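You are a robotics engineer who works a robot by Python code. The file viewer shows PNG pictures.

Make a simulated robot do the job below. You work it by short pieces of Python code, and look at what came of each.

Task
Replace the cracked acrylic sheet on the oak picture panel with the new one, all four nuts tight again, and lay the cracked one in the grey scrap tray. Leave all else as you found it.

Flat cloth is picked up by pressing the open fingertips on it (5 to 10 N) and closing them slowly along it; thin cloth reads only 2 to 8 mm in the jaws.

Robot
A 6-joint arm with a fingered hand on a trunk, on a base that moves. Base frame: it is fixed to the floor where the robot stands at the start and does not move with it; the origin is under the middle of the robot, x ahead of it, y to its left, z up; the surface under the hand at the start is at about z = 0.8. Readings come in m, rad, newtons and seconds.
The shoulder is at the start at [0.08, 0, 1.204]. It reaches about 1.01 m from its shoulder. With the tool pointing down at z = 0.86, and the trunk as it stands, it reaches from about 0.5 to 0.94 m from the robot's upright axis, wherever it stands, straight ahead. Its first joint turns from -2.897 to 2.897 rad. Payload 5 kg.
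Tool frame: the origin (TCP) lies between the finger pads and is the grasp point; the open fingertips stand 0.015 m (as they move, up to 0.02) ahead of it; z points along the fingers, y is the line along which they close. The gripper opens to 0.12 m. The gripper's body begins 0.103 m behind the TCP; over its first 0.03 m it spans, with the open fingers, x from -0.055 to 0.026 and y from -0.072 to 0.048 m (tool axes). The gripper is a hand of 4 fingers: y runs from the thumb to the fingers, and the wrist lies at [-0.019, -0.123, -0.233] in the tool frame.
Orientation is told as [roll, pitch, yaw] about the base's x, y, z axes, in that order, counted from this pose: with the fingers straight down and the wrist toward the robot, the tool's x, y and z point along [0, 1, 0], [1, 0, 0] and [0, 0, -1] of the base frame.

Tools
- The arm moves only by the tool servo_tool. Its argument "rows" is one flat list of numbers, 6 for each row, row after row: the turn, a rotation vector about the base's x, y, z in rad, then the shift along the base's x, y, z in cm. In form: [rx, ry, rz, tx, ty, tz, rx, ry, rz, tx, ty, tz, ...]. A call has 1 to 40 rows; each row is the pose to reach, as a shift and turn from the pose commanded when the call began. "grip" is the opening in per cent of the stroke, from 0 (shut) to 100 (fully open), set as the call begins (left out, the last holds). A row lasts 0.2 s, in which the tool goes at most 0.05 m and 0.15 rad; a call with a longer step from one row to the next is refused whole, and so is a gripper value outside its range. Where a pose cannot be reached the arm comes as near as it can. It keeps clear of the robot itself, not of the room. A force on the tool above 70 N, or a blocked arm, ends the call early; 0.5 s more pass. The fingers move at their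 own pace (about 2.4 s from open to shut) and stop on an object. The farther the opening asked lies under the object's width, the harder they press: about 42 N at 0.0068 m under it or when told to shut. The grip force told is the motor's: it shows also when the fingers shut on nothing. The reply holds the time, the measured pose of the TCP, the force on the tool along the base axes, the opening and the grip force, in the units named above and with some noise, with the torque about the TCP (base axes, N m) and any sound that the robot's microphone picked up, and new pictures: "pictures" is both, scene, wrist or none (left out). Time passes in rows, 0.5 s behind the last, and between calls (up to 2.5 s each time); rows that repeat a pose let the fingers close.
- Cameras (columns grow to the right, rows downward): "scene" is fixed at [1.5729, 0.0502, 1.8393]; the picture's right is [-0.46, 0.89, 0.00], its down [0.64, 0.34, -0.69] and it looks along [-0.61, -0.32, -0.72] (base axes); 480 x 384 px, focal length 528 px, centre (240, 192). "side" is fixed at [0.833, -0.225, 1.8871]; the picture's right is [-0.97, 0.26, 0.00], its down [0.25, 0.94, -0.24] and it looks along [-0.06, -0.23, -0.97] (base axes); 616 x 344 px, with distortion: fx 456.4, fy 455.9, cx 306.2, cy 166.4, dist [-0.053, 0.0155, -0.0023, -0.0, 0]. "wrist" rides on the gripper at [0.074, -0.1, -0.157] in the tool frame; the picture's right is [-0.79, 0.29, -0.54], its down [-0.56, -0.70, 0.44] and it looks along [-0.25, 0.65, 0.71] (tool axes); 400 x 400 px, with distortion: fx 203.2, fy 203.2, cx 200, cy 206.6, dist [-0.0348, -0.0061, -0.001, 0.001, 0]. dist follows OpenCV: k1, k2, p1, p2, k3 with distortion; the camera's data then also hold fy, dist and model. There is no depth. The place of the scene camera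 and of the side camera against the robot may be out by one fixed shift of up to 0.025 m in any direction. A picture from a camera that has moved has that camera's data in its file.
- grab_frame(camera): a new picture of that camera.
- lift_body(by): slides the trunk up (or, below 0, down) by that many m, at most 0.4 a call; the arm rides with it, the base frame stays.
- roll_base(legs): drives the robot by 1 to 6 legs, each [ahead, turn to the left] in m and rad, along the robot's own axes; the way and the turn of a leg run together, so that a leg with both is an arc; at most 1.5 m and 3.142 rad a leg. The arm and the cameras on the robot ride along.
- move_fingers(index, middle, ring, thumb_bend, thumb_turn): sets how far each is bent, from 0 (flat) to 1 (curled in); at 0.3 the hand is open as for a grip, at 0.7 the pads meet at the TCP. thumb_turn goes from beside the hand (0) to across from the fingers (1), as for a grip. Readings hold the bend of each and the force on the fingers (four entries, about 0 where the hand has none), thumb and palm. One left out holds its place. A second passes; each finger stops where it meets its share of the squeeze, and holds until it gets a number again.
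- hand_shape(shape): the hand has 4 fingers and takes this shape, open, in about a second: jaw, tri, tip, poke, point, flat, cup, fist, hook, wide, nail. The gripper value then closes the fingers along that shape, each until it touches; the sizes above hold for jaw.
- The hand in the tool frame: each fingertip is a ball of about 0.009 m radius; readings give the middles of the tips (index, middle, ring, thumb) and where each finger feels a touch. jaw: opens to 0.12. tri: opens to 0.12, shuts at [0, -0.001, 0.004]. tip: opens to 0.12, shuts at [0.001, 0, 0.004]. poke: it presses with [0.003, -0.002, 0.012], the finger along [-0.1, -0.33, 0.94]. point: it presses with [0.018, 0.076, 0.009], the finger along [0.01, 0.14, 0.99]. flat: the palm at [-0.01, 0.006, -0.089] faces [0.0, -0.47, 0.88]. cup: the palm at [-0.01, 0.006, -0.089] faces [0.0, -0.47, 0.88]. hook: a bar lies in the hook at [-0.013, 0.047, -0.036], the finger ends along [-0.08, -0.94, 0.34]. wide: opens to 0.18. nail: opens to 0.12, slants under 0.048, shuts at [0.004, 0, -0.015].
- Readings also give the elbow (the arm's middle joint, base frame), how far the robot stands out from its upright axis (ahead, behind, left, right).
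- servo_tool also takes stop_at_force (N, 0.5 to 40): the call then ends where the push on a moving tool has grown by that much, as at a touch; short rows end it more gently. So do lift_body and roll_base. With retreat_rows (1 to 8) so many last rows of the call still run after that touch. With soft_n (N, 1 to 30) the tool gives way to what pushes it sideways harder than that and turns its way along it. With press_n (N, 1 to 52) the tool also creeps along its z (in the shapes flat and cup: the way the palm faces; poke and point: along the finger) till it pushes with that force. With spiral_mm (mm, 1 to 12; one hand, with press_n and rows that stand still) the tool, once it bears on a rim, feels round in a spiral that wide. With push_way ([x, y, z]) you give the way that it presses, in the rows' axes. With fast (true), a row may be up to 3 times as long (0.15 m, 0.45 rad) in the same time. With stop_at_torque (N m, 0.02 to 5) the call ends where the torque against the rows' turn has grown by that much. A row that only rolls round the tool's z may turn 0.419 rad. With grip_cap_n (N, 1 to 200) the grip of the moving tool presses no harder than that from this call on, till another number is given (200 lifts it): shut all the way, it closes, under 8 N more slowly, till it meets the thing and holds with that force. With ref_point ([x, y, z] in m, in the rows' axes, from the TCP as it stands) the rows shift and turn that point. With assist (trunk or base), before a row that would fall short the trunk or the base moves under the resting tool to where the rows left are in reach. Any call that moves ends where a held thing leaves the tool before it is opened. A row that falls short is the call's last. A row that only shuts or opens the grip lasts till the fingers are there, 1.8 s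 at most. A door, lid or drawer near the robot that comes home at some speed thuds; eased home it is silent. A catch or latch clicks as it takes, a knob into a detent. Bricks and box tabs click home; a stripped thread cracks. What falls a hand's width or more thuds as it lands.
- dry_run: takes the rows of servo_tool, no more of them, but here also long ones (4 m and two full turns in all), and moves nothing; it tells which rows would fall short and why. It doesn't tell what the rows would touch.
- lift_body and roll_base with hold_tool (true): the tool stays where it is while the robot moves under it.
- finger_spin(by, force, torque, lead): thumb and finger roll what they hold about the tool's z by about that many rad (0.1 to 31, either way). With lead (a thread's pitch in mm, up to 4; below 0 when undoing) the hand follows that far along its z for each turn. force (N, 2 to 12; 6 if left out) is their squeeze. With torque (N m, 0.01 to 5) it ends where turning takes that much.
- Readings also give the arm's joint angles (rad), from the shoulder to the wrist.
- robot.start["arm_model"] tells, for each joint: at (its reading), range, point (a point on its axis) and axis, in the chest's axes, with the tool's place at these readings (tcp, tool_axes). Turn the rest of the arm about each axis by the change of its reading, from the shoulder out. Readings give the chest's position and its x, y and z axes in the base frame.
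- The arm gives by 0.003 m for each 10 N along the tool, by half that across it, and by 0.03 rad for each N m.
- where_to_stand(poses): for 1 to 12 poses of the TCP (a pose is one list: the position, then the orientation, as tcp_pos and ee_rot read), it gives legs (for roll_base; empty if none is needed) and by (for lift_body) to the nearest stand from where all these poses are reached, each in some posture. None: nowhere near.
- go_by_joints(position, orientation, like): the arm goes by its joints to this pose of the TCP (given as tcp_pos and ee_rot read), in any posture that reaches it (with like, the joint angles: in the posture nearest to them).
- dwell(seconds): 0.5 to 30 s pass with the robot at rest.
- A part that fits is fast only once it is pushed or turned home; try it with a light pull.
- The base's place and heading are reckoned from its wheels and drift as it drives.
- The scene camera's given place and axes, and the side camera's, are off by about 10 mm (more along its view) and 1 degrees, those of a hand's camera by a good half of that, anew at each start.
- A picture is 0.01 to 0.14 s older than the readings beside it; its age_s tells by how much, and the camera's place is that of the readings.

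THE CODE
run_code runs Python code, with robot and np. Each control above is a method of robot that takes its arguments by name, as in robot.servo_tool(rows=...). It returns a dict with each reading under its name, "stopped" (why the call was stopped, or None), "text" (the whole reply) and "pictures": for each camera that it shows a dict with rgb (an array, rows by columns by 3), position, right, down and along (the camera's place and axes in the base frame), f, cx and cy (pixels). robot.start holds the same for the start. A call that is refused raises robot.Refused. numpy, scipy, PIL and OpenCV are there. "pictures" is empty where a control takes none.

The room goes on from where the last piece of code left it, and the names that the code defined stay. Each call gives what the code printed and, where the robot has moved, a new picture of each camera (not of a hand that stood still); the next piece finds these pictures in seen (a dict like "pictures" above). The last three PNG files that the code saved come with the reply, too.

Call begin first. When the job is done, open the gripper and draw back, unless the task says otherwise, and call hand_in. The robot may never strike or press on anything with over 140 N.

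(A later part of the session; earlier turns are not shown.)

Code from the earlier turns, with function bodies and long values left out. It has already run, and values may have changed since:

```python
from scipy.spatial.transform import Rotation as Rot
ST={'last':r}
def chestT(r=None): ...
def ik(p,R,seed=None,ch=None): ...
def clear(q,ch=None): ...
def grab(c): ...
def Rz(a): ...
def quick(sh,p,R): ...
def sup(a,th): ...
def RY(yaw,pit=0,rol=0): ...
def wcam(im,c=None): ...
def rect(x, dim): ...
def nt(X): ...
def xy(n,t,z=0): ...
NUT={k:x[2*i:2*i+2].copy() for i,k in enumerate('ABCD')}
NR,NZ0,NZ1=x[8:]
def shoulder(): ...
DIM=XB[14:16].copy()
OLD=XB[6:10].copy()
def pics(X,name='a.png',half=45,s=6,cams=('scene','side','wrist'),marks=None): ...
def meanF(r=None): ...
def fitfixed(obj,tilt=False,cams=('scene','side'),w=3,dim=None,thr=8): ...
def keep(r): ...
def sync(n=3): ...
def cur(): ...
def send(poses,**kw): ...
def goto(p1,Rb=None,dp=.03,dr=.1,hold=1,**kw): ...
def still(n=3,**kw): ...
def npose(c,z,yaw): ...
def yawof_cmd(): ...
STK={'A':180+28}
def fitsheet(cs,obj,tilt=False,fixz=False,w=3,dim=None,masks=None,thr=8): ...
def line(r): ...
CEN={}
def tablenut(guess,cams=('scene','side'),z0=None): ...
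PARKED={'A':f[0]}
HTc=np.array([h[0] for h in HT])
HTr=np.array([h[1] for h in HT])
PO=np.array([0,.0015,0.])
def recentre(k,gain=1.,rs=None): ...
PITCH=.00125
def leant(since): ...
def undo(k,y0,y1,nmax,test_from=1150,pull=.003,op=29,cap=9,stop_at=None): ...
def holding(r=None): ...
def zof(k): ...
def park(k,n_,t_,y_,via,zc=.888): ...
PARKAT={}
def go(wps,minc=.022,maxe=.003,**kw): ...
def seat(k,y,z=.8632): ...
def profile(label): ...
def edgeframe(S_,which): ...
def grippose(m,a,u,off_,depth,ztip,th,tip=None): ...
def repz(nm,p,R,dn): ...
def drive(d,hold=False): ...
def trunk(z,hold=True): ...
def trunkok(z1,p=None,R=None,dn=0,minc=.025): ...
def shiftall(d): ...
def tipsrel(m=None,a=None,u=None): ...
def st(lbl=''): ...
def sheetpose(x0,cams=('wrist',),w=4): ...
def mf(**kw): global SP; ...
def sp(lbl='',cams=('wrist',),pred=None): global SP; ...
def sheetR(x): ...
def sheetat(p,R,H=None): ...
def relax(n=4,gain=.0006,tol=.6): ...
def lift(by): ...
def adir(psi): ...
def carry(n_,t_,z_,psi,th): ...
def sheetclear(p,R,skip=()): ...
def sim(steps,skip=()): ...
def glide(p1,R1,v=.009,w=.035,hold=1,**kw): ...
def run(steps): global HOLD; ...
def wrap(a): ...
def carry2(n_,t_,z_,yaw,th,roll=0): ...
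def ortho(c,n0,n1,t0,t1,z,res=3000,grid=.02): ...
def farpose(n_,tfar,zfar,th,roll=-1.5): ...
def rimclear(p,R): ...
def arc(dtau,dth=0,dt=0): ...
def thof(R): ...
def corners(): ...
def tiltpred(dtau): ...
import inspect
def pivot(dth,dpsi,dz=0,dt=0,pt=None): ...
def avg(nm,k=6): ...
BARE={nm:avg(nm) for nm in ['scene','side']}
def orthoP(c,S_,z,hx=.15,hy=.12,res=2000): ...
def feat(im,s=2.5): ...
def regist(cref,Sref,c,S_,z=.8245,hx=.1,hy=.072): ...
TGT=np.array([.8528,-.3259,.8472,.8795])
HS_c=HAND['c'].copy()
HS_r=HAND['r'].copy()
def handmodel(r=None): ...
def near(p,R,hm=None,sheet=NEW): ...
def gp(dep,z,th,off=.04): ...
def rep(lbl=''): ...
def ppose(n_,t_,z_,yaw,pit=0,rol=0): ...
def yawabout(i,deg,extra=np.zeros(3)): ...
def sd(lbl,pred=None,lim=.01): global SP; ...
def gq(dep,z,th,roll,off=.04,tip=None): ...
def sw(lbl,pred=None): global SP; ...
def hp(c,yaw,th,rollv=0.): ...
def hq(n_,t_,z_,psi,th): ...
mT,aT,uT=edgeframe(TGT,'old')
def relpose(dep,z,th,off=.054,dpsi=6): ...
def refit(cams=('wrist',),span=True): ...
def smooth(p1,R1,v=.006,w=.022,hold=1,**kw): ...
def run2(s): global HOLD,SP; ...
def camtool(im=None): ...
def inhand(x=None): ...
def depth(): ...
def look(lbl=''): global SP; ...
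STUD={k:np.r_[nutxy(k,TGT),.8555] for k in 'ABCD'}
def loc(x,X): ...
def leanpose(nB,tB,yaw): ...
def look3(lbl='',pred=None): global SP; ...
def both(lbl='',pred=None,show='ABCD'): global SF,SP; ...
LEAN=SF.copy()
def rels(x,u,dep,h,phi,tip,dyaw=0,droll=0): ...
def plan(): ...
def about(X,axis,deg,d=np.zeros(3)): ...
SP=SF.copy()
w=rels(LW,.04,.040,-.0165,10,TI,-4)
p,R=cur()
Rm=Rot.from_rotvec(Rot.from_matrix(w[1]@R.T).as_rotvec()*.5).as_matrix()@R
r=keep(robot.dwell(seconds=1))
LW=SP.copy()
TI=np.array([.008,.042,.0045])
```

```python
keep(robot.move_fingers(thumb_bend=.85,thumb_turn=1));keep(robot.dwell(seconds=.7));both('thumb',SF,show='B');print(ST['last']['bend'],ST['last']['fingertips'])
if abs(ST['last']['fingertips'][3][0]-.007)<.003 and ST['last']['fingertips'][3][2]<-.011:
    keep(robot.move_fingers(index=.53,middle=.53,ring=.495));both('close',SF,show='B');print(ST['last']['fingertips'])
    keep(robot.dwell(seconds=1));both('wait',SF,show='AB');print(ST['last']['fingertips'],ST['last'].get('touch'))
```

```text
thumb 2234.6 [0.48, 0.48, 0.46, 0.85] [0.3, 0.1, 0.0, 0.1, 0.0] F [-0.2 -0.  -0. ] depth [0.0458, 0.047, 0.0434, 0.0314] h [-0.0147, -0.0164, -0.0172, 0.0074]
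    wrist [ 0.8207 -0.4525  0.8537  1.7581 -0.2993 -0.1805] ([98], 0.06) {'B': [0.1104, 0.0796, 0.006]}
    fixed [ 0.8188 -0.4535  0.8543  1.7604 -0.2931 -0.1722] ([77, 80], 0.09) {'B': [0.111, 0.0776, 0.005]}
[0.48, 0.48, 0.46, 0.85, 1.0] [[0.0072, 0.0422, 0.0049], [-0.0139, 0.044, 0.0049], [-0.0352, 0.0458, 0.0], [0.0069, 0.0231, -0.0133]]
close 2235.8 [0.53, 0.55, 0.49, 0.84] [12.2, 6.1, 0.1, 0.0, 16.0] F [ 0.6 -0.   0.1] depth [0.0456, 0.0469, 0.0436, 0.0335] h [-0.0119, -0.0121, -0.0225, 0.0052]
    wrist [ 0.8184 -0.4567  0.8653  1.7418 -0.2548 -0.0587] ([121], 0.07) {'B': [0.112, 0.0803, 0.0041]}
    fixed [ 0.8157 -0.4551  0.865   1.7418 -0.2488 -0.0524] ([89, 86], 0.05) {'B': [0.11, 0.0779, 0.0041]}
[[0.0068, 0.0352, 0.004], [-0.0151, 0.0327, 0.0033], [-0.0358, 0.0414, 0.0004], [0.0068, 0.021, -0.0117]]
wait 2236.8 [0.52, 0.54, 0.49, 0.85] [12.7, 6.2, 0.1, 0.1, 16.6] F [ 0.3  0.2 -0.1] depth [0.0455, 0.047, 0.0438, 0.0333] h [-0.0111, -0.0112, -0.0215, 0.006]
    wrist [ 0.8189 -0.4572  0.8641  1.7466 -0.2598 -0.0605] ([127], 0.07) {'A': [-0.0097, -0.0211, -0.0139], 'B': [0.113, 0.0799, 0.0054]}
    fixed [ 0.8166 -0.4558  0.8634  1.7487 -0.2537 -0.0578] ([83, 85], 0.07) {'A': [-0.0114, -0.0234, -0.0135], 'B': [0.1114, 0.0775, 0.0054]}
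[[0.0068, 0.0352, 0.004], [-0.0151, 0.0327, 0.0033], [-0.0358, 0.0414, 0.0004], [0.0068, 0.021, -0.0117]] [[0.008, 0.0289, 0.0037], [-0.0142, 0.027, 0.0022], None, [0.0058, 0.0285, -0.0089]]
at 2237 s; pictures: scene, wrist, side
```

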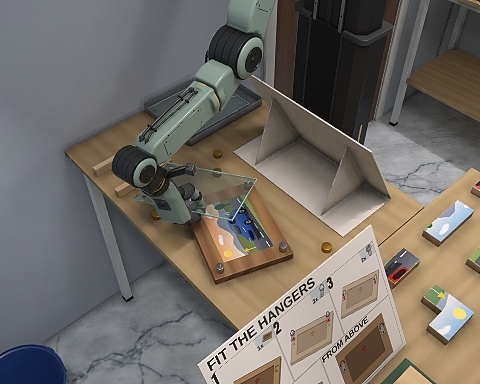

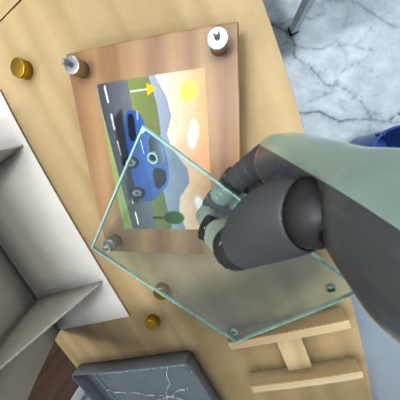

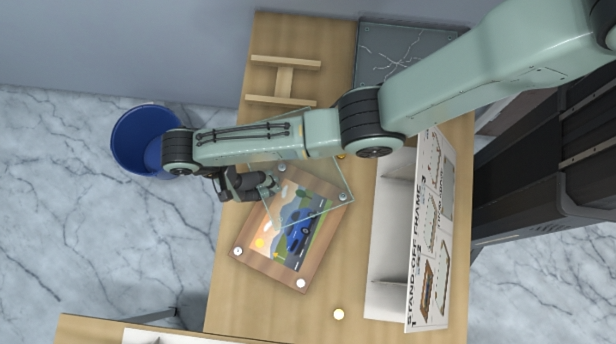

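```python
t0=ST['last']['t'];HOLD=inhand()
for i in range(5):
    F=meanF().copy();F[2]=0;F=F*(np.linalg.norm(F)>.9)
    if loc(SF,STUD['B'])[2]<-.007: break
    p,R=cur();smooth(p+F*.0004+[0,0,.004],R,v=.002,hold=2);x=SF.copy();x[2]+=.004;both('up',x,show='AB');print('    ',rect(SF,DIM)[:,2].round(3),ST['last']['fingertips'][3],thof(cur()[1]).round(1),ST['last']['joint angles'][5])
    if np.linalg.norm(meanF()[:2])>4 or meanF()[2]<-5: break
```

```text
up 2238.2 [0.52, 0.54, 0.49, 0.85] [12.5, 6.0, 0.0, 0.0, 16.2] F [ 0.   0.3 -2.5] depth [0.0453, 0.0465, 0.0438, 0.0332] h [-0.011, -0.0113, -0.0218, 0.0061]
    wrist [ 0.8186 -0.4566  0.8677  1.7492 -0.2612 -0.05  ] ([128], 0.06) {'A': [-0.0104, -0.0204, -0.0175], 'B': [0.1124, 0.0801, 0.0031]}
    fixed [ 0.8167 -0.4558  0.8677  1.7512 -0.2579 -0.0489] ([88, 82], 0.07) {'A': [-0.0116, -0.022, -0.0179], 'B': [0.1114, 0.0783, 0.0025]}
     [0.887 0.836 0.849 0.899] [0.0068, 0.021, -0.0117] 26.1 -1.902
up 2239.7 [0.52, 0.54, 0.49, 0.85] [12.4, 6.1, 0.1, 0.0, 16.1] F [-0.2  0.3 -2.8] depth [0.0452, 0.0463, 0.0436, 0.0331] h [-0.0108, -0.0111, -0.0216, 0.0062]
    wrist [ 0.8195 -0.4558  0.8718  1.7466 -0.2576 -0.0548] ([126], 0.08) {'A': [-0.0113, -0.0184, -0.0211], 'B': [0.1113, 0.0826, -0.0014]}
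    fixed [ 0.817  -0.4563  0.8717  1.7473 -0.2565 -0.0504] ([87, 84], 0.07) {'A': [-0.0112, -0.0209, -0.0217], 'B': [0.1114, 0.08, -0.0015]}
     [0.89  0.84  0.853 0.903] [0.0068, 0.021, -0.0117] 26.1 -1.915
up 2241.2 [0.52, 0.54, 0.49, 0.85] [12.2, 6.2, 0.0, 0.0, 15.9] F [-0.3  0.  -2.5] depth [0.0462, 0.0466, 0.0443, 0.033] h [-0.011, -0.011, -0.0214, 0.0063]
    wrist [ 0.8207 -0.4583  0.8758  1.7845 -0.2515 -0.0503] ([130], 0.1) {'A': [-0.0096, -0.0165, -0.0248], 'B': [0.1168, 0.08, -0.0064]}
    fixed [ 0.8175 -0.4578  0.8769  1.7833 -0.2471 -0.0517] ([83, 87], 0.09) {'A': [-0.0108, -0.0194, -0.0264], 'B': [0.1154, 0.0775, -0.0086]}
     [0.895 0.846 0.859 0.908] [0.0068, 0.021, -0.0117] 26.1 -1.934
at 2241 s; pictures: scene, wrist, side
```

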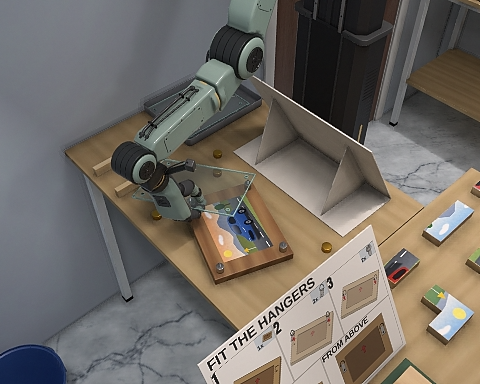

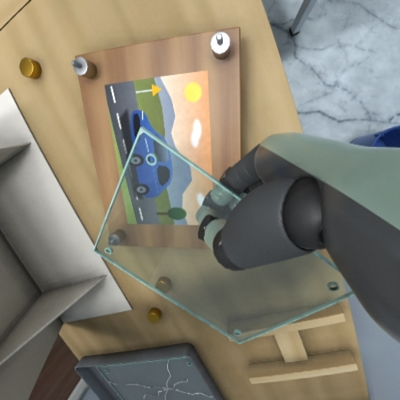

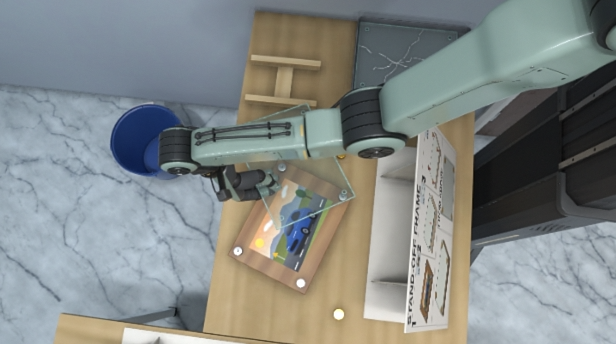

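```python
HOLD=inhand();print(HOLD)
def plan():
    return [('tool',*hp(np.r_[.822,-.448,.884],1.74,21)),('tool',*hp(np.r_[.838,-.39,.884],1.32,20)),('tool',*hp(np.r_[TGT[:2],.881],TGT[3],19))]
for s in plan(): x=sheetat(s[1],s[2]);print(x.round(3),rect(x,DIM)[:,2].round(3),near(s[1],s[2],sheet=None))
sim(plan()+[('tool',*hp(np.r_[TGT[:2],.858],TGT[3],19))],skip=('s.new',))
```

```text
(array([-0.0361,  0.0082,  0.0501]), array([[ 0.9872, -0.0995,  0.1251],
       [ 0.0997, -0.2283, -0.9685],
       [ 0.1249,  0.9685, -0.2154]]))
[ 0.822 -0.448  0.884  1.74  -0.147  0.   ] [0.899 0.869 0.869 0.899] {'table': 0.0499, 'panel': 0.0287, 'studs': 0.0273, 'nuts': 0.0812, 'rest': 0.1867}
[ 0.838 -0.39   0.884  1.32  -0.129 -0.   ] [0.897 0.871 0.871 0.897] {'table': 0.0486, 'panel': 0.0271, 'studs': 0.0588, 'nuts': 0.1016, 'rest': 0.221}
[ 0.853 -0.326  0.881  0.88  -0.112  0.   ] [0.892 0.87  0.87  0.892] {'table': 0.0443, 'panel': 0.0228, 'studs': 0.055, 'nuts': 0.112, 'rest': 0.2205}
tool err 0.0000 j4 0.83 j6 1.93 j7 0.31 [-0.25  0.51  0.    0.83  0.   -1.92 -0.26] {'table': (0.054, 'hand'), 's.panel': (0.008, '')}
tool err 0.0000 j4 0.75 j6 1.91 j7 0.20 [-0.19  0.55  0.    0.75  0.2  -1.86  0.11] {'table': (0.052, 'hand'), 's.panel': (0.01, '')}
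tool err 0.0000 j4 0.77 j6 1.85 j7 0.51 [-0.14  0.43  0.    0.94  0.41 -1.82  0.51] {'table': (0.047, 'hand'), 's.panel': (0.01, '')}
tool err 0.0000 j4 0.81 j6 1.78 j7 0.50 [-0.14  0.46  0.    0.81  0.4  -1.73  0.48] {'table': (0.024, 'hand'), 's.panel': (0.0, '')}
at 2241 s; pictures: none, as the robot has not moved
```

```python
def plan():
    o=[('tool',*hp(np.r_[.821,-.452,.885],1.76,21))]
    for a,th in [(.25,20.5),(.5,20),(.75,19.5),(1,19)]:
        o.append(('tool',*hp(np.r_[(1-a)*np.array([.821,-.452])+a*TGT[:2],.885-.005*a],(1-a)*1.76+a*TGT[3],th)))
    return o
IDXP=0
while IDXP<5:
    s=plan()[IDXP];IDXP+=1;run2(s)
both('hover')
```

```text
tool 2243.1 [0.52, 0.54, 0.49, 0.85] [12.2, 6.4, 0.0, 0.0, 15.9] J 0.845 -1.92 tilt [-0.153 -0.002] dR [ 0.001  0.001 -0.002] depth [0.0461, 0.0466, 0.0442, 0.0329] z [0.898 0.867 0.868 0.898]
tool 2246.0 [0.52, 0.54, 0.49, 0.85] [12.0, 6.2, 0.1, 0.1, 15.9] J 0.756 -1.881 tilt [-0.135  0.005] dR [ 0.006 -0.004  0.001] depth [0.0456, 0.0461, 0.0438, 0.0325] z [0.898 0.872 0.87  0.897]
tool 2248.9 [0.52, 0.54, 0.49, 0.85] [11.9, 6.3, 0.1, 0.1, 15.7] J 0.738 -1.845 tilt [-0.126  0.005] dR [ 0.003 -0.003  0.005] depth [0.045, 0.0456, 0.0433, 0.032] z [0.893 0.868 0.867 0.892]
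tool 2251.7 [0.52, 0.54, 0.49, 0.85] [11.8, 6.5, 0.1, 0.0, 15.6] J 0.815 -1.833 tilt [-0.118  0.   ] dR [-0.001  0.001 -0.003] depth [0.0454, 0.0459, 0.0436, 0.0324] z [0.894 0.87  0.87  0.894]
tool 2254.5 [0.52, 0.55, 0.49, 0.85] [11.7, 6.3, 0.0, 0.0, 15.4] J 0.934 -1.813 tilt [-0.107  0.009] dR [ 0.002 -0.003  0.004] depth [0.0452, 0.0458, 0.0435, 0.0322] z [0.891 0.87  0.867 0.889]
hover 2254.5 [0.52, 0.55, 0.49, 0.85] [11.7, 6.3, 0.0, 0.0, 15.4] F [ 0.1  0.9 -2.4] depth [0.0452, 0.0458, 0.0435, 0.0322] h [-0.0103, -0.0105, -0.021, 0.0071]
    wrist [ 0.8527 -0.3269  0.8791  0.8798 -0.1068  0.0098] ([126], 0.05) {'A': [-0.1092, -0.0764, -0.033], 'B': [-0.1092, 0.0828, -0.016], 'C': [0.1105, 0.0822, -0.0139], 'D': [0.1106, -0.0764, -0.0309]}
    fixed [ 0.8517 -0.3277  0.8803  0.8804 -0.1026  0.006 ] ([140, 148], 0.07) {'A': [-0.108, -0.0767, -0.0334], 'B': [-0.1079, 0.0826, -0.017], 'C': [0.1118, 0.0819, -0.0158], 'D': [0.1118, -0.0767, -0.0321]}
at 2254 s; pictures: scene, wrist, side
```

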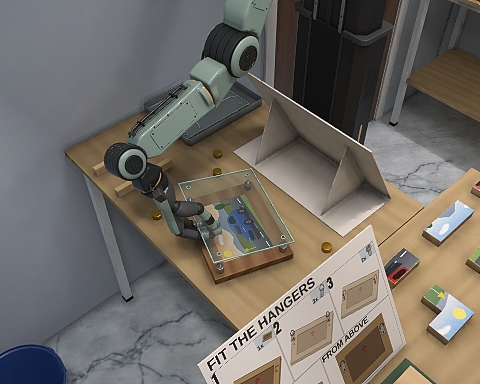

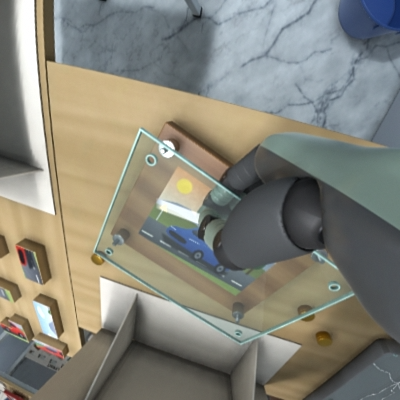

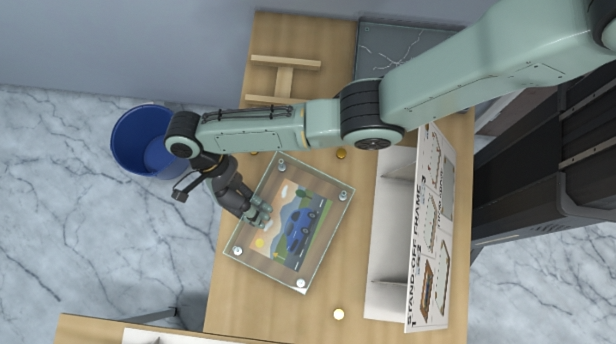

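```python
t0=ST['last']['t']
for nm in ['scene','side']: print(nm,regist(BARE[nm],TGT,avg(nm,3),TGT))
HL={'A':[-.11,-.08],'B':[-.11,.08],'C':[.11,.08],'D':[.11,-.08]}
def herr(x=None,ks='ABCD'):
    x=SF if x is None else x;M=sheetR(x);o={}
    for k in ks:
        X=x[:3]+M@[*HL[k],-.002];d=STUD[k]-X;o[k]=np.array([d@uT,d@aT,X[2]-.002-.8555])
    return o
def pe(): print('   err mm (u,a,height of underside over tip)',{k:(v*1e3).round(1).tolist() for k,v in herr().items()})
def trim(dz=0,dth=0,gain=1.,v=.002,rollfix=True):
    e=herr();m=(e['B']+e['C'])/2;dyaw=(e['C'][1]-e['B'][1])/.22;droll=(e['C'][2]-e['B'][2])/.22 if rollfix else 0
    X=SF[:3]+sheetR(SF)@[0,.08,-.002];p,R=cur()
    M=Rz(dyaw*gain)@Rot.from_rotvec(aT*droll*gain-uT*np.radians(dth)).as_matrix()
    d=(uT*m[0]+aT*m[1])*gain+[0,0,dz]
    smooth(X+M@(p-X)+d,M@R,v=v,hold=2);x=SF.copy();x[:3]+=d;return x
pe()
x=trim(-.008,1.5);both('trim',x,show='');pe()
x=trim(-(herr()['B'][2]+herr()['C'][2])/2+.002);both('trim',x,show='');pe()
```

```text
scene (array([ 0.8527, -0.326 ,  0.8472,  0.8801]), array([-0., -0., -0.], dtype=float32))
side (array([ 0.8527, -0.3259,  0.8472,  0.8793]), array([-0.,  0.,  0.], dtype=float32))
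   err mm (u,a,height of underside over tip) {'A': [1.8, 0.1, 29.6], 'B': [2.0, 1.1, 13.2], 'C': [1.7, 0.5, 11.9], 'D': [1.6, 0.2, 28.3]}
trim 2255.9 [0.52, 0.55, 0.49, 0.85] [11.6, 6.2, 0.1, 0.1, 15.4] F [-0.   0.  -2.7] depth [0.0456, 0.0462, 0.0439, 0.0326] h [-0.0109, -0.0109, -0.0212, 0.0065]
    wrist [ 0.8525 -0.3272  0.8742  0.8808 -0.1252 -0.0085] ([128], 0.05) {}
    fixed [ 0.8511 -0.3267  0.8744  0.8804 -0.123  -0.0021] ([139, 147], 0.07) {}
   err mm (u,a,height of underside over tip) {'A': [1.4, -1.1, 24.5], 'B': [1.6, 0.2, 4.9], 'C': [1.2, -0.5, 5.3], 'D': [1.2, -1.2, 25.0]}
trim 2257.2 [0.52, 0.55, 0.49, 0.85] [11.6, 6.2, 0.0, 0.0, 15.4] F [ 0.1  0.2 -2.3] depth [0.0456, 0.0462, 0.0439, 0.0326] h [-0.0109, -0.011, -0.0213, 0.0065]
    wrist [ 0.8533 -0.3256  0.8711  0.8736 -0.1306 -0.0017] ([129], 0.05) {}
    fixed [ 0.853  -0.3248  0.8716  0.8725 -0.1258  0.0027] ([134, 142], 0.05) {}
   err mm (u,a,height of underside over tip) {'A': [-0.6, -1.8, 22.4], 'B': [-1.7, -0.4, 2.3], 'C': [-2.0, 0.7, 1.7], 'D': [-0.8, -0.0, 21.8]}
at 2257 s; pictures: scene, wrist, side
```

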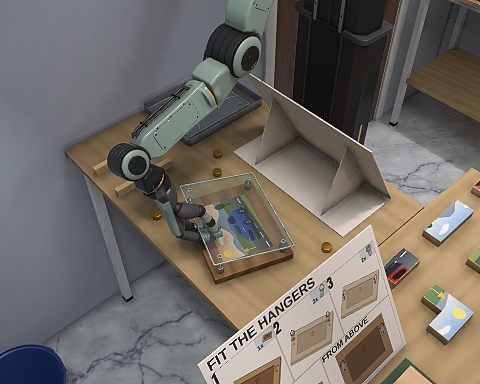

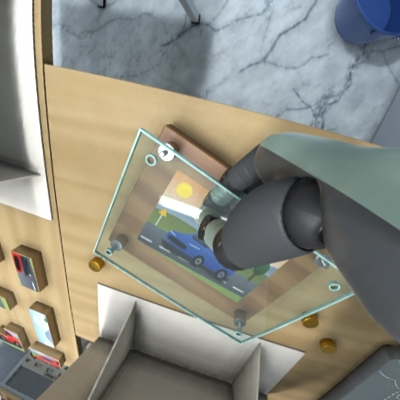

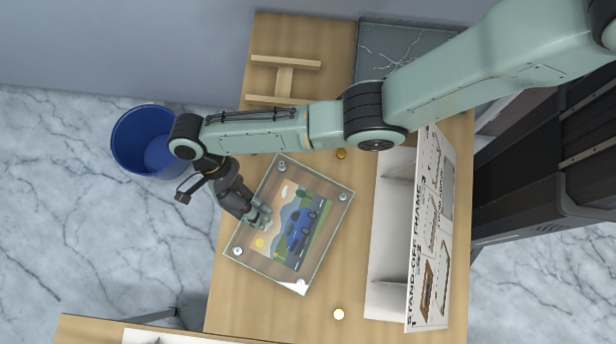

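```python
t0=ST['last']['t']
x=trim(-.002,gain=.6);both('trim',x,show='');pe()
for i in range(4):
    e=herr();h=(e['B'][2]+e['C'][2])/2
    if h<-.0105 or max(np.linalg.norm(e[k][:2]) for k in 'BC')>.003 or np.linalg.norm(meanF()[:2])>3: break
    x=trim(-.0035,gain=.5,rollfix=False);both('down',x,show='');pe()
pics(STUD['C'],half=16,s=15)
```

```text
trim 2258.7 [0.52, 0.55, 0.49, 0.85] [11.5, 6.3, 0.0, 0.1, 15.3] F [-0.1 -0.1 -2.5] depth [0.0456, 0.0462, 0.0439, 0.0326] h [-0.0109, -0.011, -0.0213, 0.0065]
    wrist [ 0.8528 -0.3265  0.8694  0.8828 -0.1314 -0.004 ] ([130], 0.04) {}
    fixed [ 0.8526 -0.326   0.8695  0.88   -0.1278  0.0014] ([133, 146], 0.05) {}
   err mm (u,a,height of underside over tip) {'A': [-0.0, -0.6, 20.4], 'B': [0.1, 0.9, -0.0], 'C': [-0.3, 0.3, -0.3], 'D': [-0.3, -0.5, 20.1]}
down 2260.0 [0.52, 0.55, 0.49, 0.85] [11.6, 6.4, 0.0, 0.1, 15.3] F [ 0.1  0.2 -2.4] depth [0.0456, 0.0462, 0.0439, 0.0326] h [-0.011, -0.011, -0.0213, 0.0064]
    wrist [ 0.8537 -0.3262  0.866   0.8816 -0.1335 -0.0059] ([130], 0.04) {}
    fixed [ 0.8519 -0.3261  0.8656  0.8817 -0.1262  0.0021] ([143, 145], 0.05) {}
   err mm (u,a,height of underside over tip) {'A': [0.4, -0.8, 16.4], 'B': [0.8, 0.6, -3.7], 'C': [0.4, -0.3, -4.2], 'D': [0.2, -1.1, 16.0]}
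down 2261.3 [0.52, 0.55, 0.49, 0.85] [11.5, 6.3, 0.1, 0.0, 15.3] F [ 0.5  0.1 -2.4] depth [0.0456, 0.0462, 0.0439, 0.0326] h [-0.0111, -0.0111, -0.0214, 0.0064]
    wrist [ 0.8527 -0.3266  0.862   0.8748 -0.1358 -0.0071] ([135], 0.04) {}
    fixed [ 0.8516 -0.3259  0.8619  0.8729 -0.1294 -0.0005] ([136, 144], 0.06) {}
   err mm (u,a,height of underside over tip) {'A': [1.0, -2.1, 12.7], 'B': [0.0, -0.6, -8.0], 'C': [-0.3, 0.4, -7.9], 'D': [0.8, -0.5, 12.8]}
down 2262.6 [0.52, 0.55, 0.49, 0.85] [11.4, 6.3, 0.1, 0.0, 15.3] F [-0.6  0.3 -2.9] depth [0.0455, 0.0462, 0.0439, 0.0326] h [-0.011, -0.0109, -0.0213, 0.0065]
    wrist [ 0.8541 -0.3264  0.8583  0.876  -0.1345 -0.0078] ([138], 0.04) {}
    fixed [ 0.8521 -0.3258  0.859   0.8761 -0.1296 -0.0013] ([143, 145], 0.05) {}
   err mm (u,a,height of underside over tip) {'A': [0.4, -1.4, 9.7], 'B': [-0.1, 0.1, -11.0], 'C': [-0.4, 0.4, -10.7], 'D': [0.2, -0.5, 9.9]}
at 2263 s; pictures: scene, wrist, side, a.png
```

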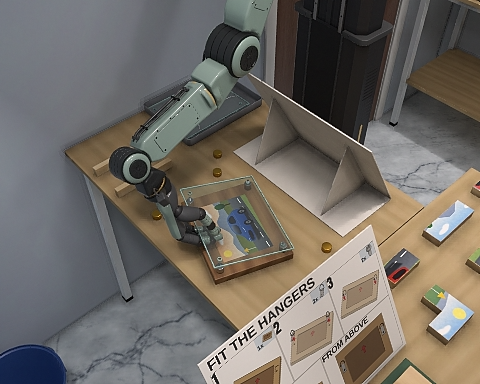

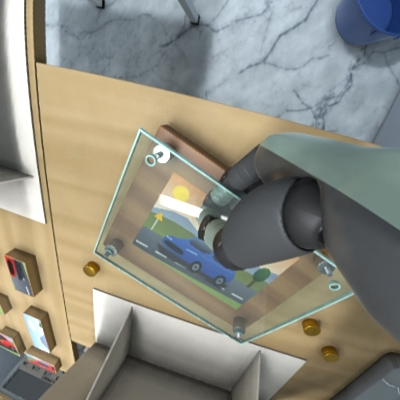

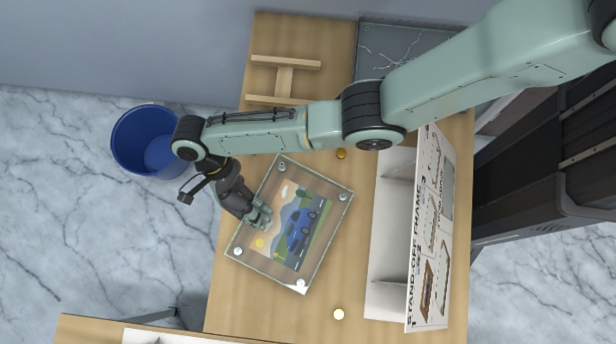

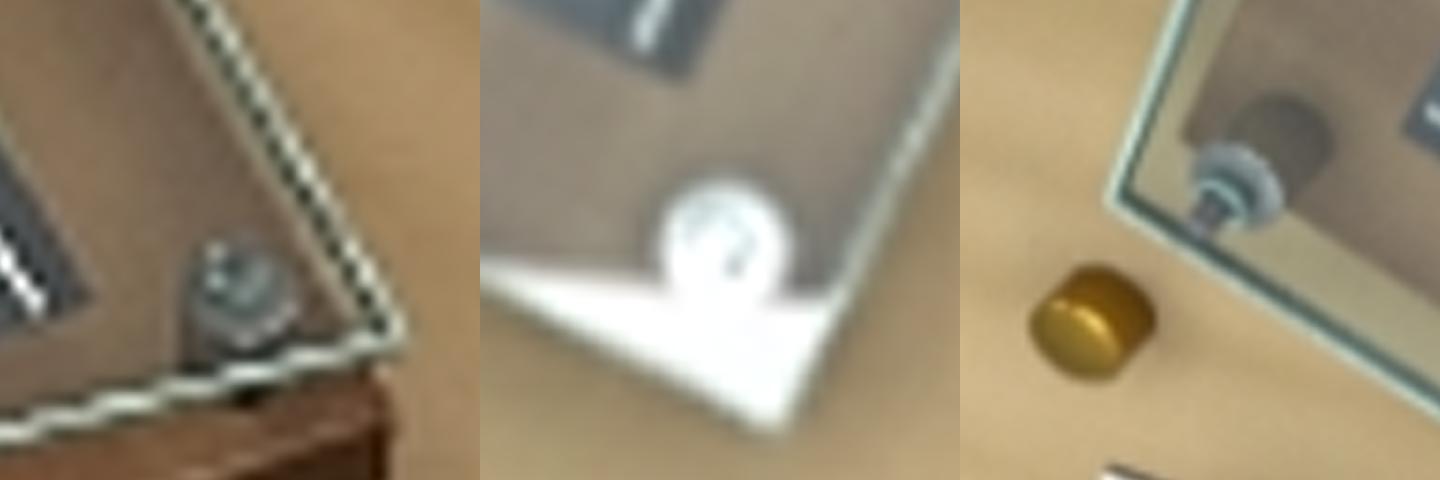

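```python
t0=ST['last']['t']
keep(robot.move_fingers(index=.505,middle=.505,ring=.47));both('off',SF,show='');pe()
keep(robot.move_fingers(thumb_bend=.72,thumb_turn=1));both('open',SF,show='');pe()
TI=np.array([.008,.038,.0046]);p,R=cur();X=p+R@TI;print((X-mT)@uT,(X-mT)@aT,X[2],thof(R),np.round(tipsrel(mT,aT,uT),4))
OFF=cur()[0]-camtool()[0];print('cmd-cam',OFF)
def pp_(dep,z,th,ro=0,dpsi=-4,u=.04):
    a=Rz(np.radians(dpsi))@aT;R=Rot.from_rotvec(a*np.radians(ro)).as_matrix()@sup(a,th);X=mT+uT*u+aT*dep;X[2]=z;return X-R@TI,R
sim([('tool',*pp_(*a)) for a in [(.032,.851,24,-4),(.02,.846,28,-1),(.013,.840,30),(-.02,.839,32),(-.03,.88,36)]],skip=('s.new','s.panel'))
```

```text
off 2263.9 [0.5, 0.52, 0.47, 0.85] [2.5, 0.4, 0.0, 0.0, 1.5] F [-0.2  0.  -1.1] depth [0.0436, 0.0444, 0.0415, 0.0301] h [-0.0119, -0.0138, -0.0222, 0.007]
    wrist [ 0.8524 -0.3263  0.8573  0.8755 -0.1225 -0.0072] ([137], 0.04) {}
    fixed [ 0.8514 -0.3255  0.8579  0.8763 -0.119  -0.0009] ([140, 147], 0.06) {}
   err mm (u,a,height of underside over tip) {'A': [0.7, -2.1, 7.8], 'B': [0.2, -0.8, -11.2], 'C': [-0.2, -0.6, -11.0], 'D': [0.4, -1.2, 8.0]}
open 2265.2 [0.5, 0.52, 0.47, 0.74] [1.2, 0.2, 0.0, 0.0, 0.0] F [ 0.3 -0.2 -0.9] depth [0.0439, 0.0444, 0.0415, 0.0532] h [-0.0136, -0.014, -0.0224, 0.0295]
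    wrist [ 0.8523 -0.3261  0.8574  0.876  -0.1241 -0.0072] ([137], 0.04) {}
    fixed [ 0.8513 -0.3254  0.8579  0.877  -0.1203 -0.0011] ([145, 148], 0.06) {}
   err mm (u,a,height of underside over tip) {'A': [0.6, -2.1, 7.9], 'B': [0.2, -0.9, -11.3], 'C': [-0.2, -0.8, -11.0], 'D': [0.4, -1.4, 8.2]}
0.04247110975259116 0.04390908975155627 0.8531591085075361 20.253624655178278 [[ 0.0408  0.0446  0.8516]
 [ 0.0195  0.0451  0.8509]
 [-0.001   0.0412  0.8428]
 [ 0.0305  0.0589  0.8932]]
cmd-cam [-0.0001  0.0027  0.0004]
tool err 0.0000 j4 0.90 j6 1.74 j7 0.54 [-0.18  0.44  0.    0.9   0.32 -1.74  0.54] {'table': (0.029, 'hand')}
tool err 0.0000 j4 0.91 j6 1.73 j7 0.58 [-0.21  0.44  0.    0.92  0.25 -1.72  0.58] {'table': (0.03, 'tip')}
tool err 0.0000 j4 0.91 j6 1.69 j7 0.59 [-0.22  0.45  0.    0.91  0.22 -1.69  0.59] {'table': (0.025, 'tip')}
tool err 0.0000 j4 0.79 j6 1.66 j7 0.58 [-0.19  0.52  0.    0.79  0.2  -1.62  0.56] {'table': (0.024, 'tip')}
tool err 0.0000 j4 0.89 j6 1.76 j7 0.60 [-0.2   0.45  0.    1.06  0.17 -1.76  0.6 ] {'table': (0.038, 'tip')}
at 2265 s; pictures: scene, wrist, side
```

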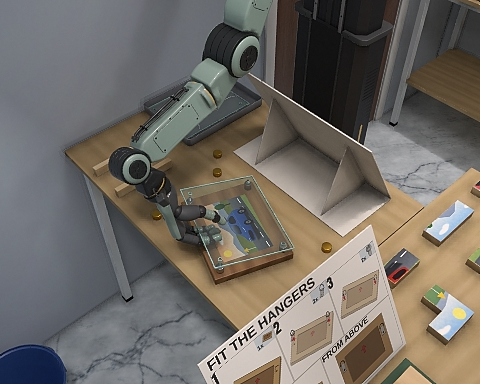

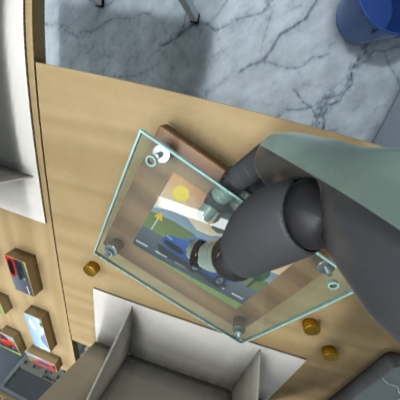

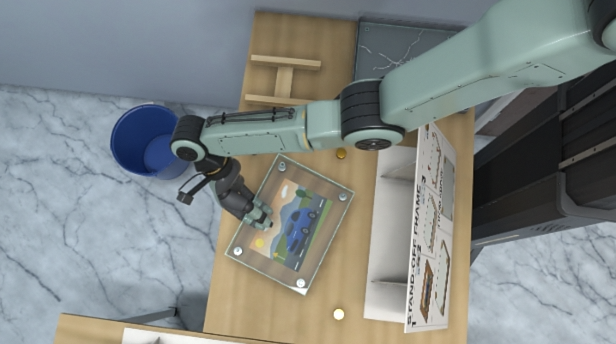

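```python
t0=ST['last']['t']
for a in [(.032,.8505,24,-4),(.021,.846,27,-2),(.015,.8415,29,-1),(.010,.838,31,0)]:
    smooth(*pp_(*a),v=.003,w=.02,hold=1);x=SF.copy();x[4]=-max(0,(a[1]+.009-.8432)/(.18-a[0]));x[2]=.8472-x[4]*.08;both(a,x,show='');pe();print('   ',ST['last'].get('touch'))
    if max(ST['last']['finger forces'])>5 or np.linalg.norm(meanF()[:2])>3: break
```

```text
(0.032, 0.8505, 24, -4) 2267.0 [0.5, 0.52, 0.47, 0.74] [0.8, 0.4, 0.0, 0.1, 0.0] F [-1.   0.4 -1.4] depth [0.0336, 0.033, 0.0289, 0.0452] h [-0.014, -0.0138, -0.0203, 0.028]
    wrist [ 0.8513 -0.3274  0.8562  0.8723 -0.1087 -0.0068] ([136], 0.05) {}
    fixed [ 0.8516 -0.3263  0.8566  0.8717 -0.1043 -0.0017] ([149, 150], 0.06) {}
   err mm (u,a,height of underside over tip) {'A': [1.5, -1.8, 5.2], 'B': [0.2, -0.8, -11.4], 'C': [-0.1, 0.4, -11.0], 'D': [1.3, 0.1, 5.6]}
    [[0.0088, 0.0404, -0.0295], [-0.014, 0.0298, 0.0009], None, None]
(0.021, 0.846, 27, -2) 2268.9 [0.5, 0.52, 0.47, 0.74] [0.6, 0.7, 0.0, 0.1, 0.0] F [-0.2  0.  -1.4] depth [0.0218, 0.0235, 0.018, 0.0382] h [-0.0147, -0.0135, -0.0184, 0.0272]
    wrist [ 0.853  -0.3268  0.8546  0.874  -0.0729 -0.0081] ([134], 0.04) {}
    fixed [ 0.852  -0.3265  0.8536  0.8721 -0.0688 -0.0013] ([143, 147], 0.06) {}
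   err mm (u,a,height of underside over tip) {'A': [1.4, -1.1, -0.6], 'B': [0.2, -0.7, -11.6], 'C': [-0.1, 0.5, -11.3], 'D': [1.2, 0.7, -0.3]}
    [[0.0076, 0.0388, -0.0196], [-0.014, 0.0303, 0.0], None, None]
(0.015, 0.8415, 29, -1) 2270.3 [0.5, 0.52, 0.47, 0.74] [0.1, 2.8, 0.0, 0.0, 0.0] F [-0.3 -0.2  0.7] depth [0.0153, 0.017, 0.0113, 0.0344] h [-0.0148, -0.0132, -0.0172, 0.0261]
    wrist [ 0.8544 -0.3265  0.8502  0.8762 -0.0422 -0.0067] ([131], 0.04) {}
    fixed [ 0.8526 -0.3266  0.8509  0.8747 -0.0396 -0.0008] ([138, 145], 0.06) {}
   err mm (u,a,height of underside over tip) {'A': [0.9, -0.3, -5.6], 'B': [0.1, -0.0, -11.9], 'C': [-0.2, 0.6, -11.7], 'D': [0.7, 1.0, -5.4]}
    [None, [-0.0155, 0.0596, -0.0022], None, None]
(0.01, 0.838, 31, 0) 2271.5 [0.5, 0.52, 0.47, 0.74] [0.0, 1.8, 0.0, 0.0, 0.0] F [-0.8 -0.3  0.1] depth [0.0097, 0.0125, 0.0067, 0.032] h [-0.0145, -0.0129, -0.0162, 0.0251]
    wrist [ 0.8548 -0.3278  0.8488  0.8818 -0.0223 -0.006 ] ([135], 0.06) {}
    fixed [ 0.8534 -0.3267  0.849   0.8795 -0.0184 -0.0004] ([142, 143], 0.06) {}
   err mm (u,a,height of underside over tip) {'A': [0.1, 0.9, -9.1], 'B': [0.1, 1.1, -12.0], 'C': [-0.2, 0.6, -11.9], 'D': [-0.1, 1.1, -9.0]}
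    [None, [-0.0153, 0.0299, 0.0], None, None]
at 2272 s; pictures: scene, wrist, side
```

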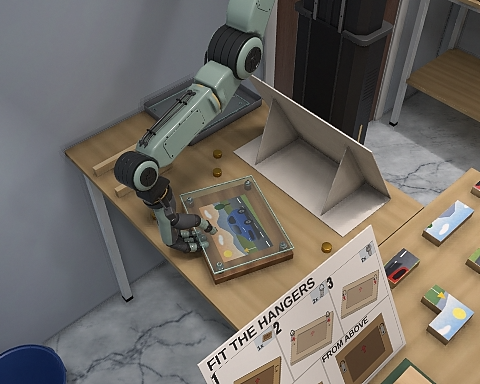

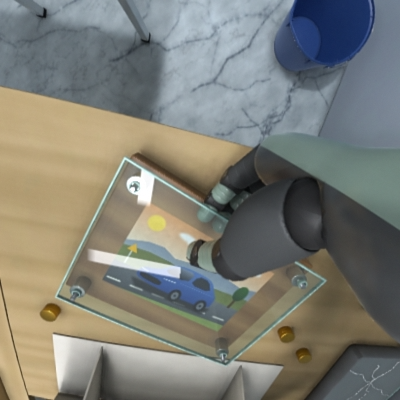

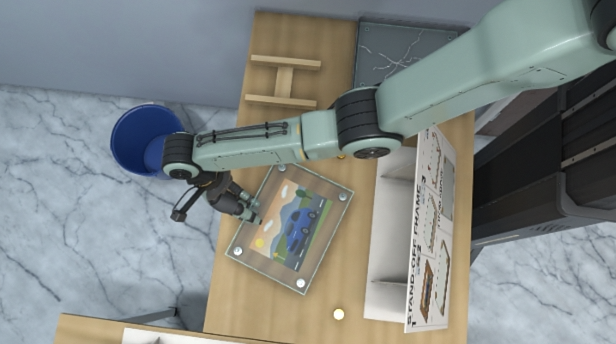

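```python
t0=ST['last']['t'];HOLD=None
for a in [(.002,.8362,32,0),(-.007,.836,32,0),(-.024,.84,33,0)]:
    smooth(*pp_(*a),v=.003,w=.02,hold=0);print(a,meanF().round(1),ST['last']['finger forces'])
    assert max(ST['last']['finger forces'])<6
go([pp_(-.03,.875,38),pp_(-.01,.91,50)],dp=.015)
f=fitfixed(np.r_[TGT,0,0],tilt=True,w=4);print(f,rect(f[0],DIM)[:,2]);SF=f[0];pe()
for nm in ['scene','side']: print(nm,regist(BARE[nm],TGT,avg(nm,3),TGT))
print(PARKAT,CEN,STK,PO,PITCH,NZ0,NZ1,NR,NUT)
```

```text
(0.002, 0.8362, 32, 0) [ 0.1  0.5 -0.8] [0.0, 1.2, 0.1, 0.0, 0.0, 0.1]
(-0.007, 0.836, 32, 0) [ 1.1  0.5 -0.8] [0.0, 0.7, 0.1, 0.0, 0.1, 0.1]
(-0.024, 0.84, 33, 0) [-0.2 -0.2 -0.4] [0.1, 0.0, 0.0, 0.0, 0.0, 0.0]
route True {'card': (0.032, 'fore'), 'card2': (0.215, 'cam'), 'table': (0.043, 'tip'), 'wall': (0.342, 'upper')}
(array([ 0.8532, -0.3269,  0.8469,  0.8773,  0.0046, -0.0005]), [136, 130], 0.05) [0.8464 0.8473 0.8474 0.8465]
   err mm (u,a,height of underside over tip) {'A': [0.5, 0.6, -13.0], 'B': [0.1, 0.7, -12.3], 'C': [-0.2, 0.8, -12.2], 'D': [0.2, 1.3, -12.9]}
scene (array([ 0.8528, -0.3259,  0.8472,  0.88  ]), array([-0., -0.,  0.], dtype=float32))
side (array([ 0.8527, -0.3259,  0.8472,  0.8793]), array([-0., -0., -0.], dtype=float32))
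{'B': (array([ 0.6975, -0.4699]), 0.8144000000000001, 150), 'C': (array([ 0.7996, -0.1059]), 0.8144000000000001, 122), 'D': (array([ 0.9041, -0.5309]), 0.8132000000000001, 18)} {'A': array([ 0.8424, -0.4579]), 'B': array([ 0.7258, -0.3556]), 'C': array([ 0.8644, -0.1923]), 'D': array([ 0.9852, -0.2916])} {'A': 1541, 'B': 1635, 'C': 1647, 'D': 1530} [0.     0.0015 0.    ] 0.00125 0.8500899701182661 0.8595133623349926 0.01225222175094345 {'A': array([ 0.8455, -0.4586]), 'B': array([ 0.7242, -0.3542]), 'C': array([ 0.8677, -0.1879]), 'D': array([ 0.9887, -0.2918])}
at 2279 s; pictures: scene, wrist, side
```

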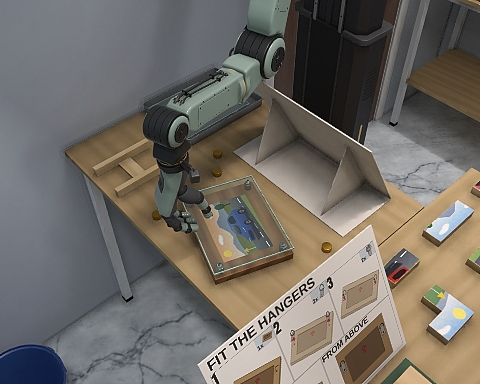

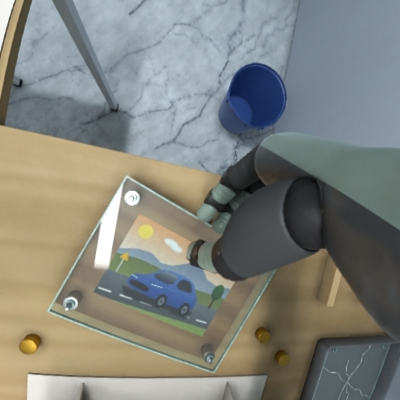

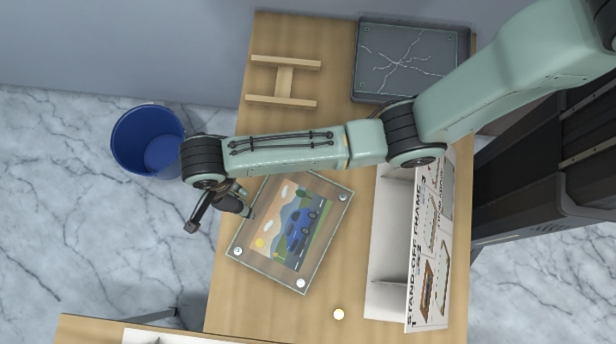

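```python
OLD[:]=TGT;HAND={'c':HTc,'r':HTr}
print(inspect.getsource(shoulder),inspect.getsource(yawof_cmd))
cp0,cR0=chestT();b0=nt([*ST['last']['robot x, y, heading'][:2],0])[0];sh0=shoulder();print(b0,nt(sh0))
def ranges(p,sh_,minc=.025,Dmax=.741):
    ys=np.arange(-90,270,2);ok=np.array([(lambda o:o is not None and o[0]>minc and o[1]<Dmax)(quick(sh_,p,RY(y))) for y in ys]);out=[];i=0
    while i<len(ys):
        if ok[i]:
            j=i
            while j+1<len(ys) and ok[j+1]: j+=1
            out.append((int(ys[i]),int(ys[j])));i=j
        i+=1
    return out
for bn in [.22,.25,.28,.312,.34,.37,.40,.44,.48]:
    sh_=sh0+cR0[:,0]*(bn-b0);sh_[2]+=1.559-cp0[2]
    print(bn,{k:ranges(np.r_[STUD[k][:2],.865],sh_) for k in 'ABCD'})
```

```text
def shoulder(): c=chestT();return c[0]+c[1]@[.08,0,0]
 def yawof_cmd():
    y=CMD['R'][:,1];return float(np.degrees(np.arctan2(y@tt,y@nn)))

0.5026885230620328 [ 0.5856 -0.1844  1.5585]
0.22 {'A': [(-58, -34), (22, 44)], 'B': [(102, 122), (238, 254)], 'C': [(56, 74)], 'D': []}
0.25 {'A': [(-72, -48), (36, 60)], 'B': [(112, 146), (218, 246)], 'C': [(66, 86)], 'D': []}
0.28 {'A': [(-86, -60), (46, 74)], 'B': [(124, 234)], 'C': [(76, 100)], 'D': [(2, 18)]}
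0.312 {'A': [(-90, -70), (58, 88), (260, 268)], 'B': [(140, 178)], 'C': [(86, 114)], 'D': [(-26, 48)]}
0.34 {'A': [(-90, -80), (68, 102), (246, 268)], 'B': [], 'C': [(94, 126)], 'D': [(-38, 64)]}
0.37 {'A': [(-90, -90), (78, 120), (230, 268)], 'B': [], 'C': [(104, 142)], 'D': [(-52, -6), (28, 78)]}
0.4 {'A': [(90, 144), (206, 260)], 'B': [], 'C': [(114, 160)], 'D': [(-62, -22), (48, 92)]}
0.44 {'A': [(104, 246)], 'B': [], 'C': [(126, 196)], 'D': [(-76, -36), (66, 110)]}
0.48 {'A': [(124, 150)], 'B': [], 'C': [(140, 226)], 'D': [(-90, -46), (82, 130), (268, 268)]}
at 2279 s; pictures: none, as the robot has not moved
```

```python
def chest_at(bn): return (np.r_[(cp0+cR0[:,0]*(bn-b0))[:2],1.559],cR0)
def franges(c,z,bn,minc=.025):
    ch=chest_at(bn);out=[];run_=None
    for y in range(-60,186,4):
        p,R=npose(c,z,y);o=quick(ch[0]+ch[1]@[.08,0,0],p,R);ok=False
        if o is not None and o[0]>minc-.01:
            q,e=ik(p,R,[0,.5,0,.9,.5*np.sin(np.radians(y)),-1.4,-np.radians(y)*.95],ch);cl=clear(q,ch)
            ok=e<5e-4 and q[3]>.45 and abs(q[5])<1.97 and abs(q[6])<2.95 and min(cl[k][0] for k in ('card','card2','wall'))>minc
        if ok: run_=[run_[0] if run_ else y,y]
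        elif run_: out.append(tuple(run_));run_=None
    if run_: out.append(tuple(run_))
    return out
for bn in [.285,.312,.34,.40,.43]:
    print(bn,'studs',{k:franges(STUD[k],.865,bn) for k in 'ABCD'},'\n     parked',{k:franges(PARKED[k],.818,bn) for k in 'ABCD'})
```

```text
0.285 studs {'A': [(52, 76)], 'B': [(128, 176)], 'C': [(80, 104)], 'D': [(-12, 32)]} 
     parked {'A': [(52, 112)], 'B': [(116, 124)], 'C': [], 'D': [(-28, 8)]}
0.312 studs {'A': [(60, 88)], 'B': [(144, 172)], 'C': [(88, 116)], 'D': [(-28, 52)]} 
     parked {'A': [(52, 100)], 'B': [(128, 160)], 'C': [(124, 124)], 'D': [(-48, -32), (12, 28)]}
0.34 studs {'A': [(72, 104)], 'B': [], 'C': [(96, 128)], 'D': [(-40, 68)]} 
     parked {'A': [(52, 96)], 'B': [(148, 164)], 'C': [(132, 136)], 'D': [(-60, -48), (28, 44)]}
0.4 studs {'A': [(92, 148)], 'B': [], 'C': [(116, 160)], 'D': [(-60, -28), (52, 96)]} 
     parked {'A': [(52, 76)], 'B': [], 'C': [(144, 160)], 'D': [(48, 72)]}
0.43 studs {'A': [(104, 172)], 'B': [], 'C': [(128, 184)], 'D': [(-60, -36), (64, 108)]} 
     parked {'A': [(52, 56)], 'B': [], 'C': [(152, 160), (176, 180)], 'D': [(60, 84)]}
at 2279 s; pictures: none, as the robot has not moved
```

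```python
t0=ST['last']['t'];HAND={'c':HS_c,'r':HS_r}
steps=[('base',-.083),('tool',xy(1.02,-.08,.95),RY(15,18)),('tool',*npose(PARKED['D'],.91,66))]
sim(steps)
```

```text
base err 0.0000 j4 1.18 j6 1.77 j7 0.69 [-0.26  0.46  0.    1.18  0.03 -1.68  0.65] {'card': (0.036, 'fore')}
tool err 0.0000 j4 1.21 j6 1.67 j7 0.59 [-0.18  0.27  0.    1.52  0.04 -1.45 -0.11] {'card': (0.028, 'fore')}
tool err 0.0000 j4 1.22 j6 1.46 j7 1.45 [ 0.23  0.34  0.    1.22  0.64 -1.46 -1.45] {'card': (0.025, 'fore')}
at 2279 s; pictures: none, as the robot has not moved
```

```python
steps=[('base',-.083),('tool',xy(1.06,-.06,.98),RY(10,18)),('tool',xy(1.05,-.17,.96),RY(62,2)),('tool',*npose(PARKED['D'],.90,68))]
sim(steps)
drive(-.083,True)
go([(s[1],s[2]) for s in steps[1:]],minc=.028)
HAND={'c':HTc,'r':HTr}
keep(robot.hand_shape(shape='tri'));r=still(2,grip=36);r=still(3);print(r['fingertips'],r['width'],leant(t0))
fw=fitsheet([wcam(grab('wrist'))],TGT,w=6);print(fw,fitfixed(TGT))
print(tablenut(PARKED['D']),tablenut(PARKED['D'],('scene',)),tablenut(PARKED['D'],('wrist',)),PARKED['D'],camtool()[0]-cur()[0])
```

```text
base err 0.0000 j4 1.18 j6 1.77 j7 0.69 [-0.26  0.46  0.    1.18  0.03 -1.68  0.65] {'card': (0.036, 'fore')}
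tool err 0.0000 j4 1.21 j6 1.67 j7 0.59 [-0.21  0.38  0.    1.44 -0.   -1.48  0.01] {'card': (0.043, 'fore')}
tool err 0.0000 j4 1.35 j6 1.51 j7 1.25 [ 0.16  0.36  0.    1.35  0.58 -1.51 -1.25] {'card': (0.031, 'fore')}
tool err 0.0000 j4 1.16 j6 1.50 j7 1.50 [ 0.23  0.36  0.    1.16  0.65 -1.45 -1.5 ] {'card': (0.036, 'fore')}
base None [ 0.4278 -0.1803  0.    ] -0.0232
route True {'card': (0.031, 'fore'), 'card2': (0.22, 'cam'), 'table': (0.083, 'hand'), 'wall': (0.228, 'wrist')}
[[0.0104, 0.03, 0.0052], [-0.0109, 0.0298, 0.0046], [-0.0325, -0.0086, -0.065], [-0.0005, -0.0314, 0.0039]] 0.0391 False
(array([ 0.8528, -0.3261,  0.8478,  0.8833]), [130], 0.04) (array([ 0.8532, -0.3268,  0.8471,  0.8783]), [156, 159], 0.06)
(array([ 0.9037, -0.5279]), [24, 19], 0.24) (array([ 0.905 , -0.5282]), [24], 0.21) (array([ 0.9025, -0.5289]), [24], 0.25) [ 0.9048 -0.5282] [-0.0009 -0.001   0.002 ]
at 2292 s; pictures: scene, wrist, side
```

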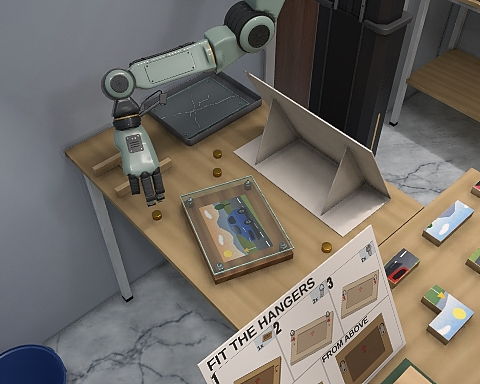

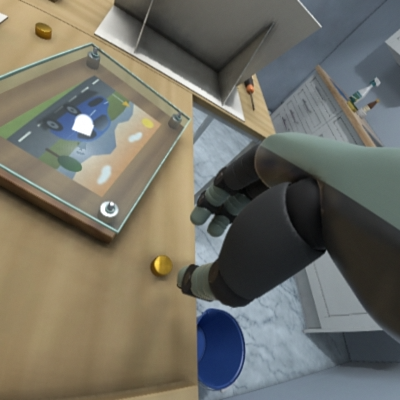

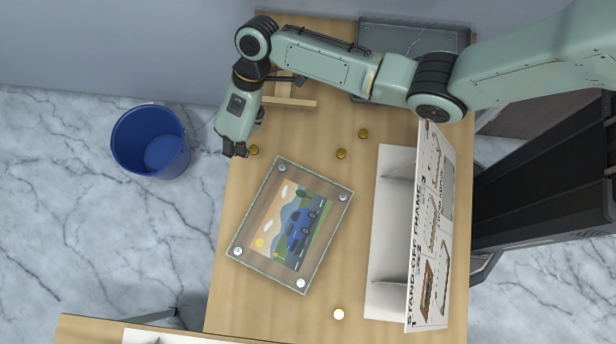

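```python
t0=ST['last']['t']
def descend_on_nut(c,yaw,ztop=.85):
    c=np.array(c[:2],float)
    goto(*npose(c,ztop,yaw),dp=.012,hold=3)
    fw=tablenut(c,('wrist',));o=(camtool()[0]-cur()[0]);print('wrist nut',fw,'cam-cmd',o.round(4))
    if fw[1][0]>=10 and np.linalg.norm(fw[0]-c)<.005: c=(c+fw[0]-o[:2])/2
    r=goto(*npose(c,.824,yaw),dp=.008,hold=3);F0=meanF()[2];z=.824
    if max(r['finger forces'])>1: print('touch early');line(r);return c,None
    while z>.8125:
        z-=.0012;r=send([npose(c,z,yaw)]*2);F=meanF()[2]-F0;print(round(z,4),round(F,1),max(r['finger forces']),round(camtool()[0][2],4),end='; ')
        if F>1.3 or max(r['finger forces'])>.7: break
    print();line(r);return c,z
cD,zD=descend_on_nut([.9037,-.528],68)
pics(np.r_[cD,.81],half=25,s=9)
```

```text
wrist nut (array([ 0.9023, -0.5289]), [24], 0.25) cam-cmd [-0.0008 -0.0006  0.0021]
0.8228 -0.4 0.1 0.8247; 0.8216 -0.2 0.1 0.8225; 0.8204 -0.7 0.1 0.8208; 0.8192 -0.1 0.1 0.82; 0.818 0.1 0.1 0.8183; 0.8168 0.2 0.0 0.8175; 0.8156 0.9 0.1 0.8164; 0.8144 2.4 1.9 0.8161; 
2299.6 F [-0.4 -0.2  2.1] w 0.0406 gf 0.1 ff 0.9 1.9 [0.0122, 0.03, 0.0049] [-0.0005, -0.0314, 0.0039] [0.0168, 0.0308, 0.0147] [0.0045, -0.0355, 0.0165]
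at 2300 s; pictures: scene, wrist, side, a.png
```

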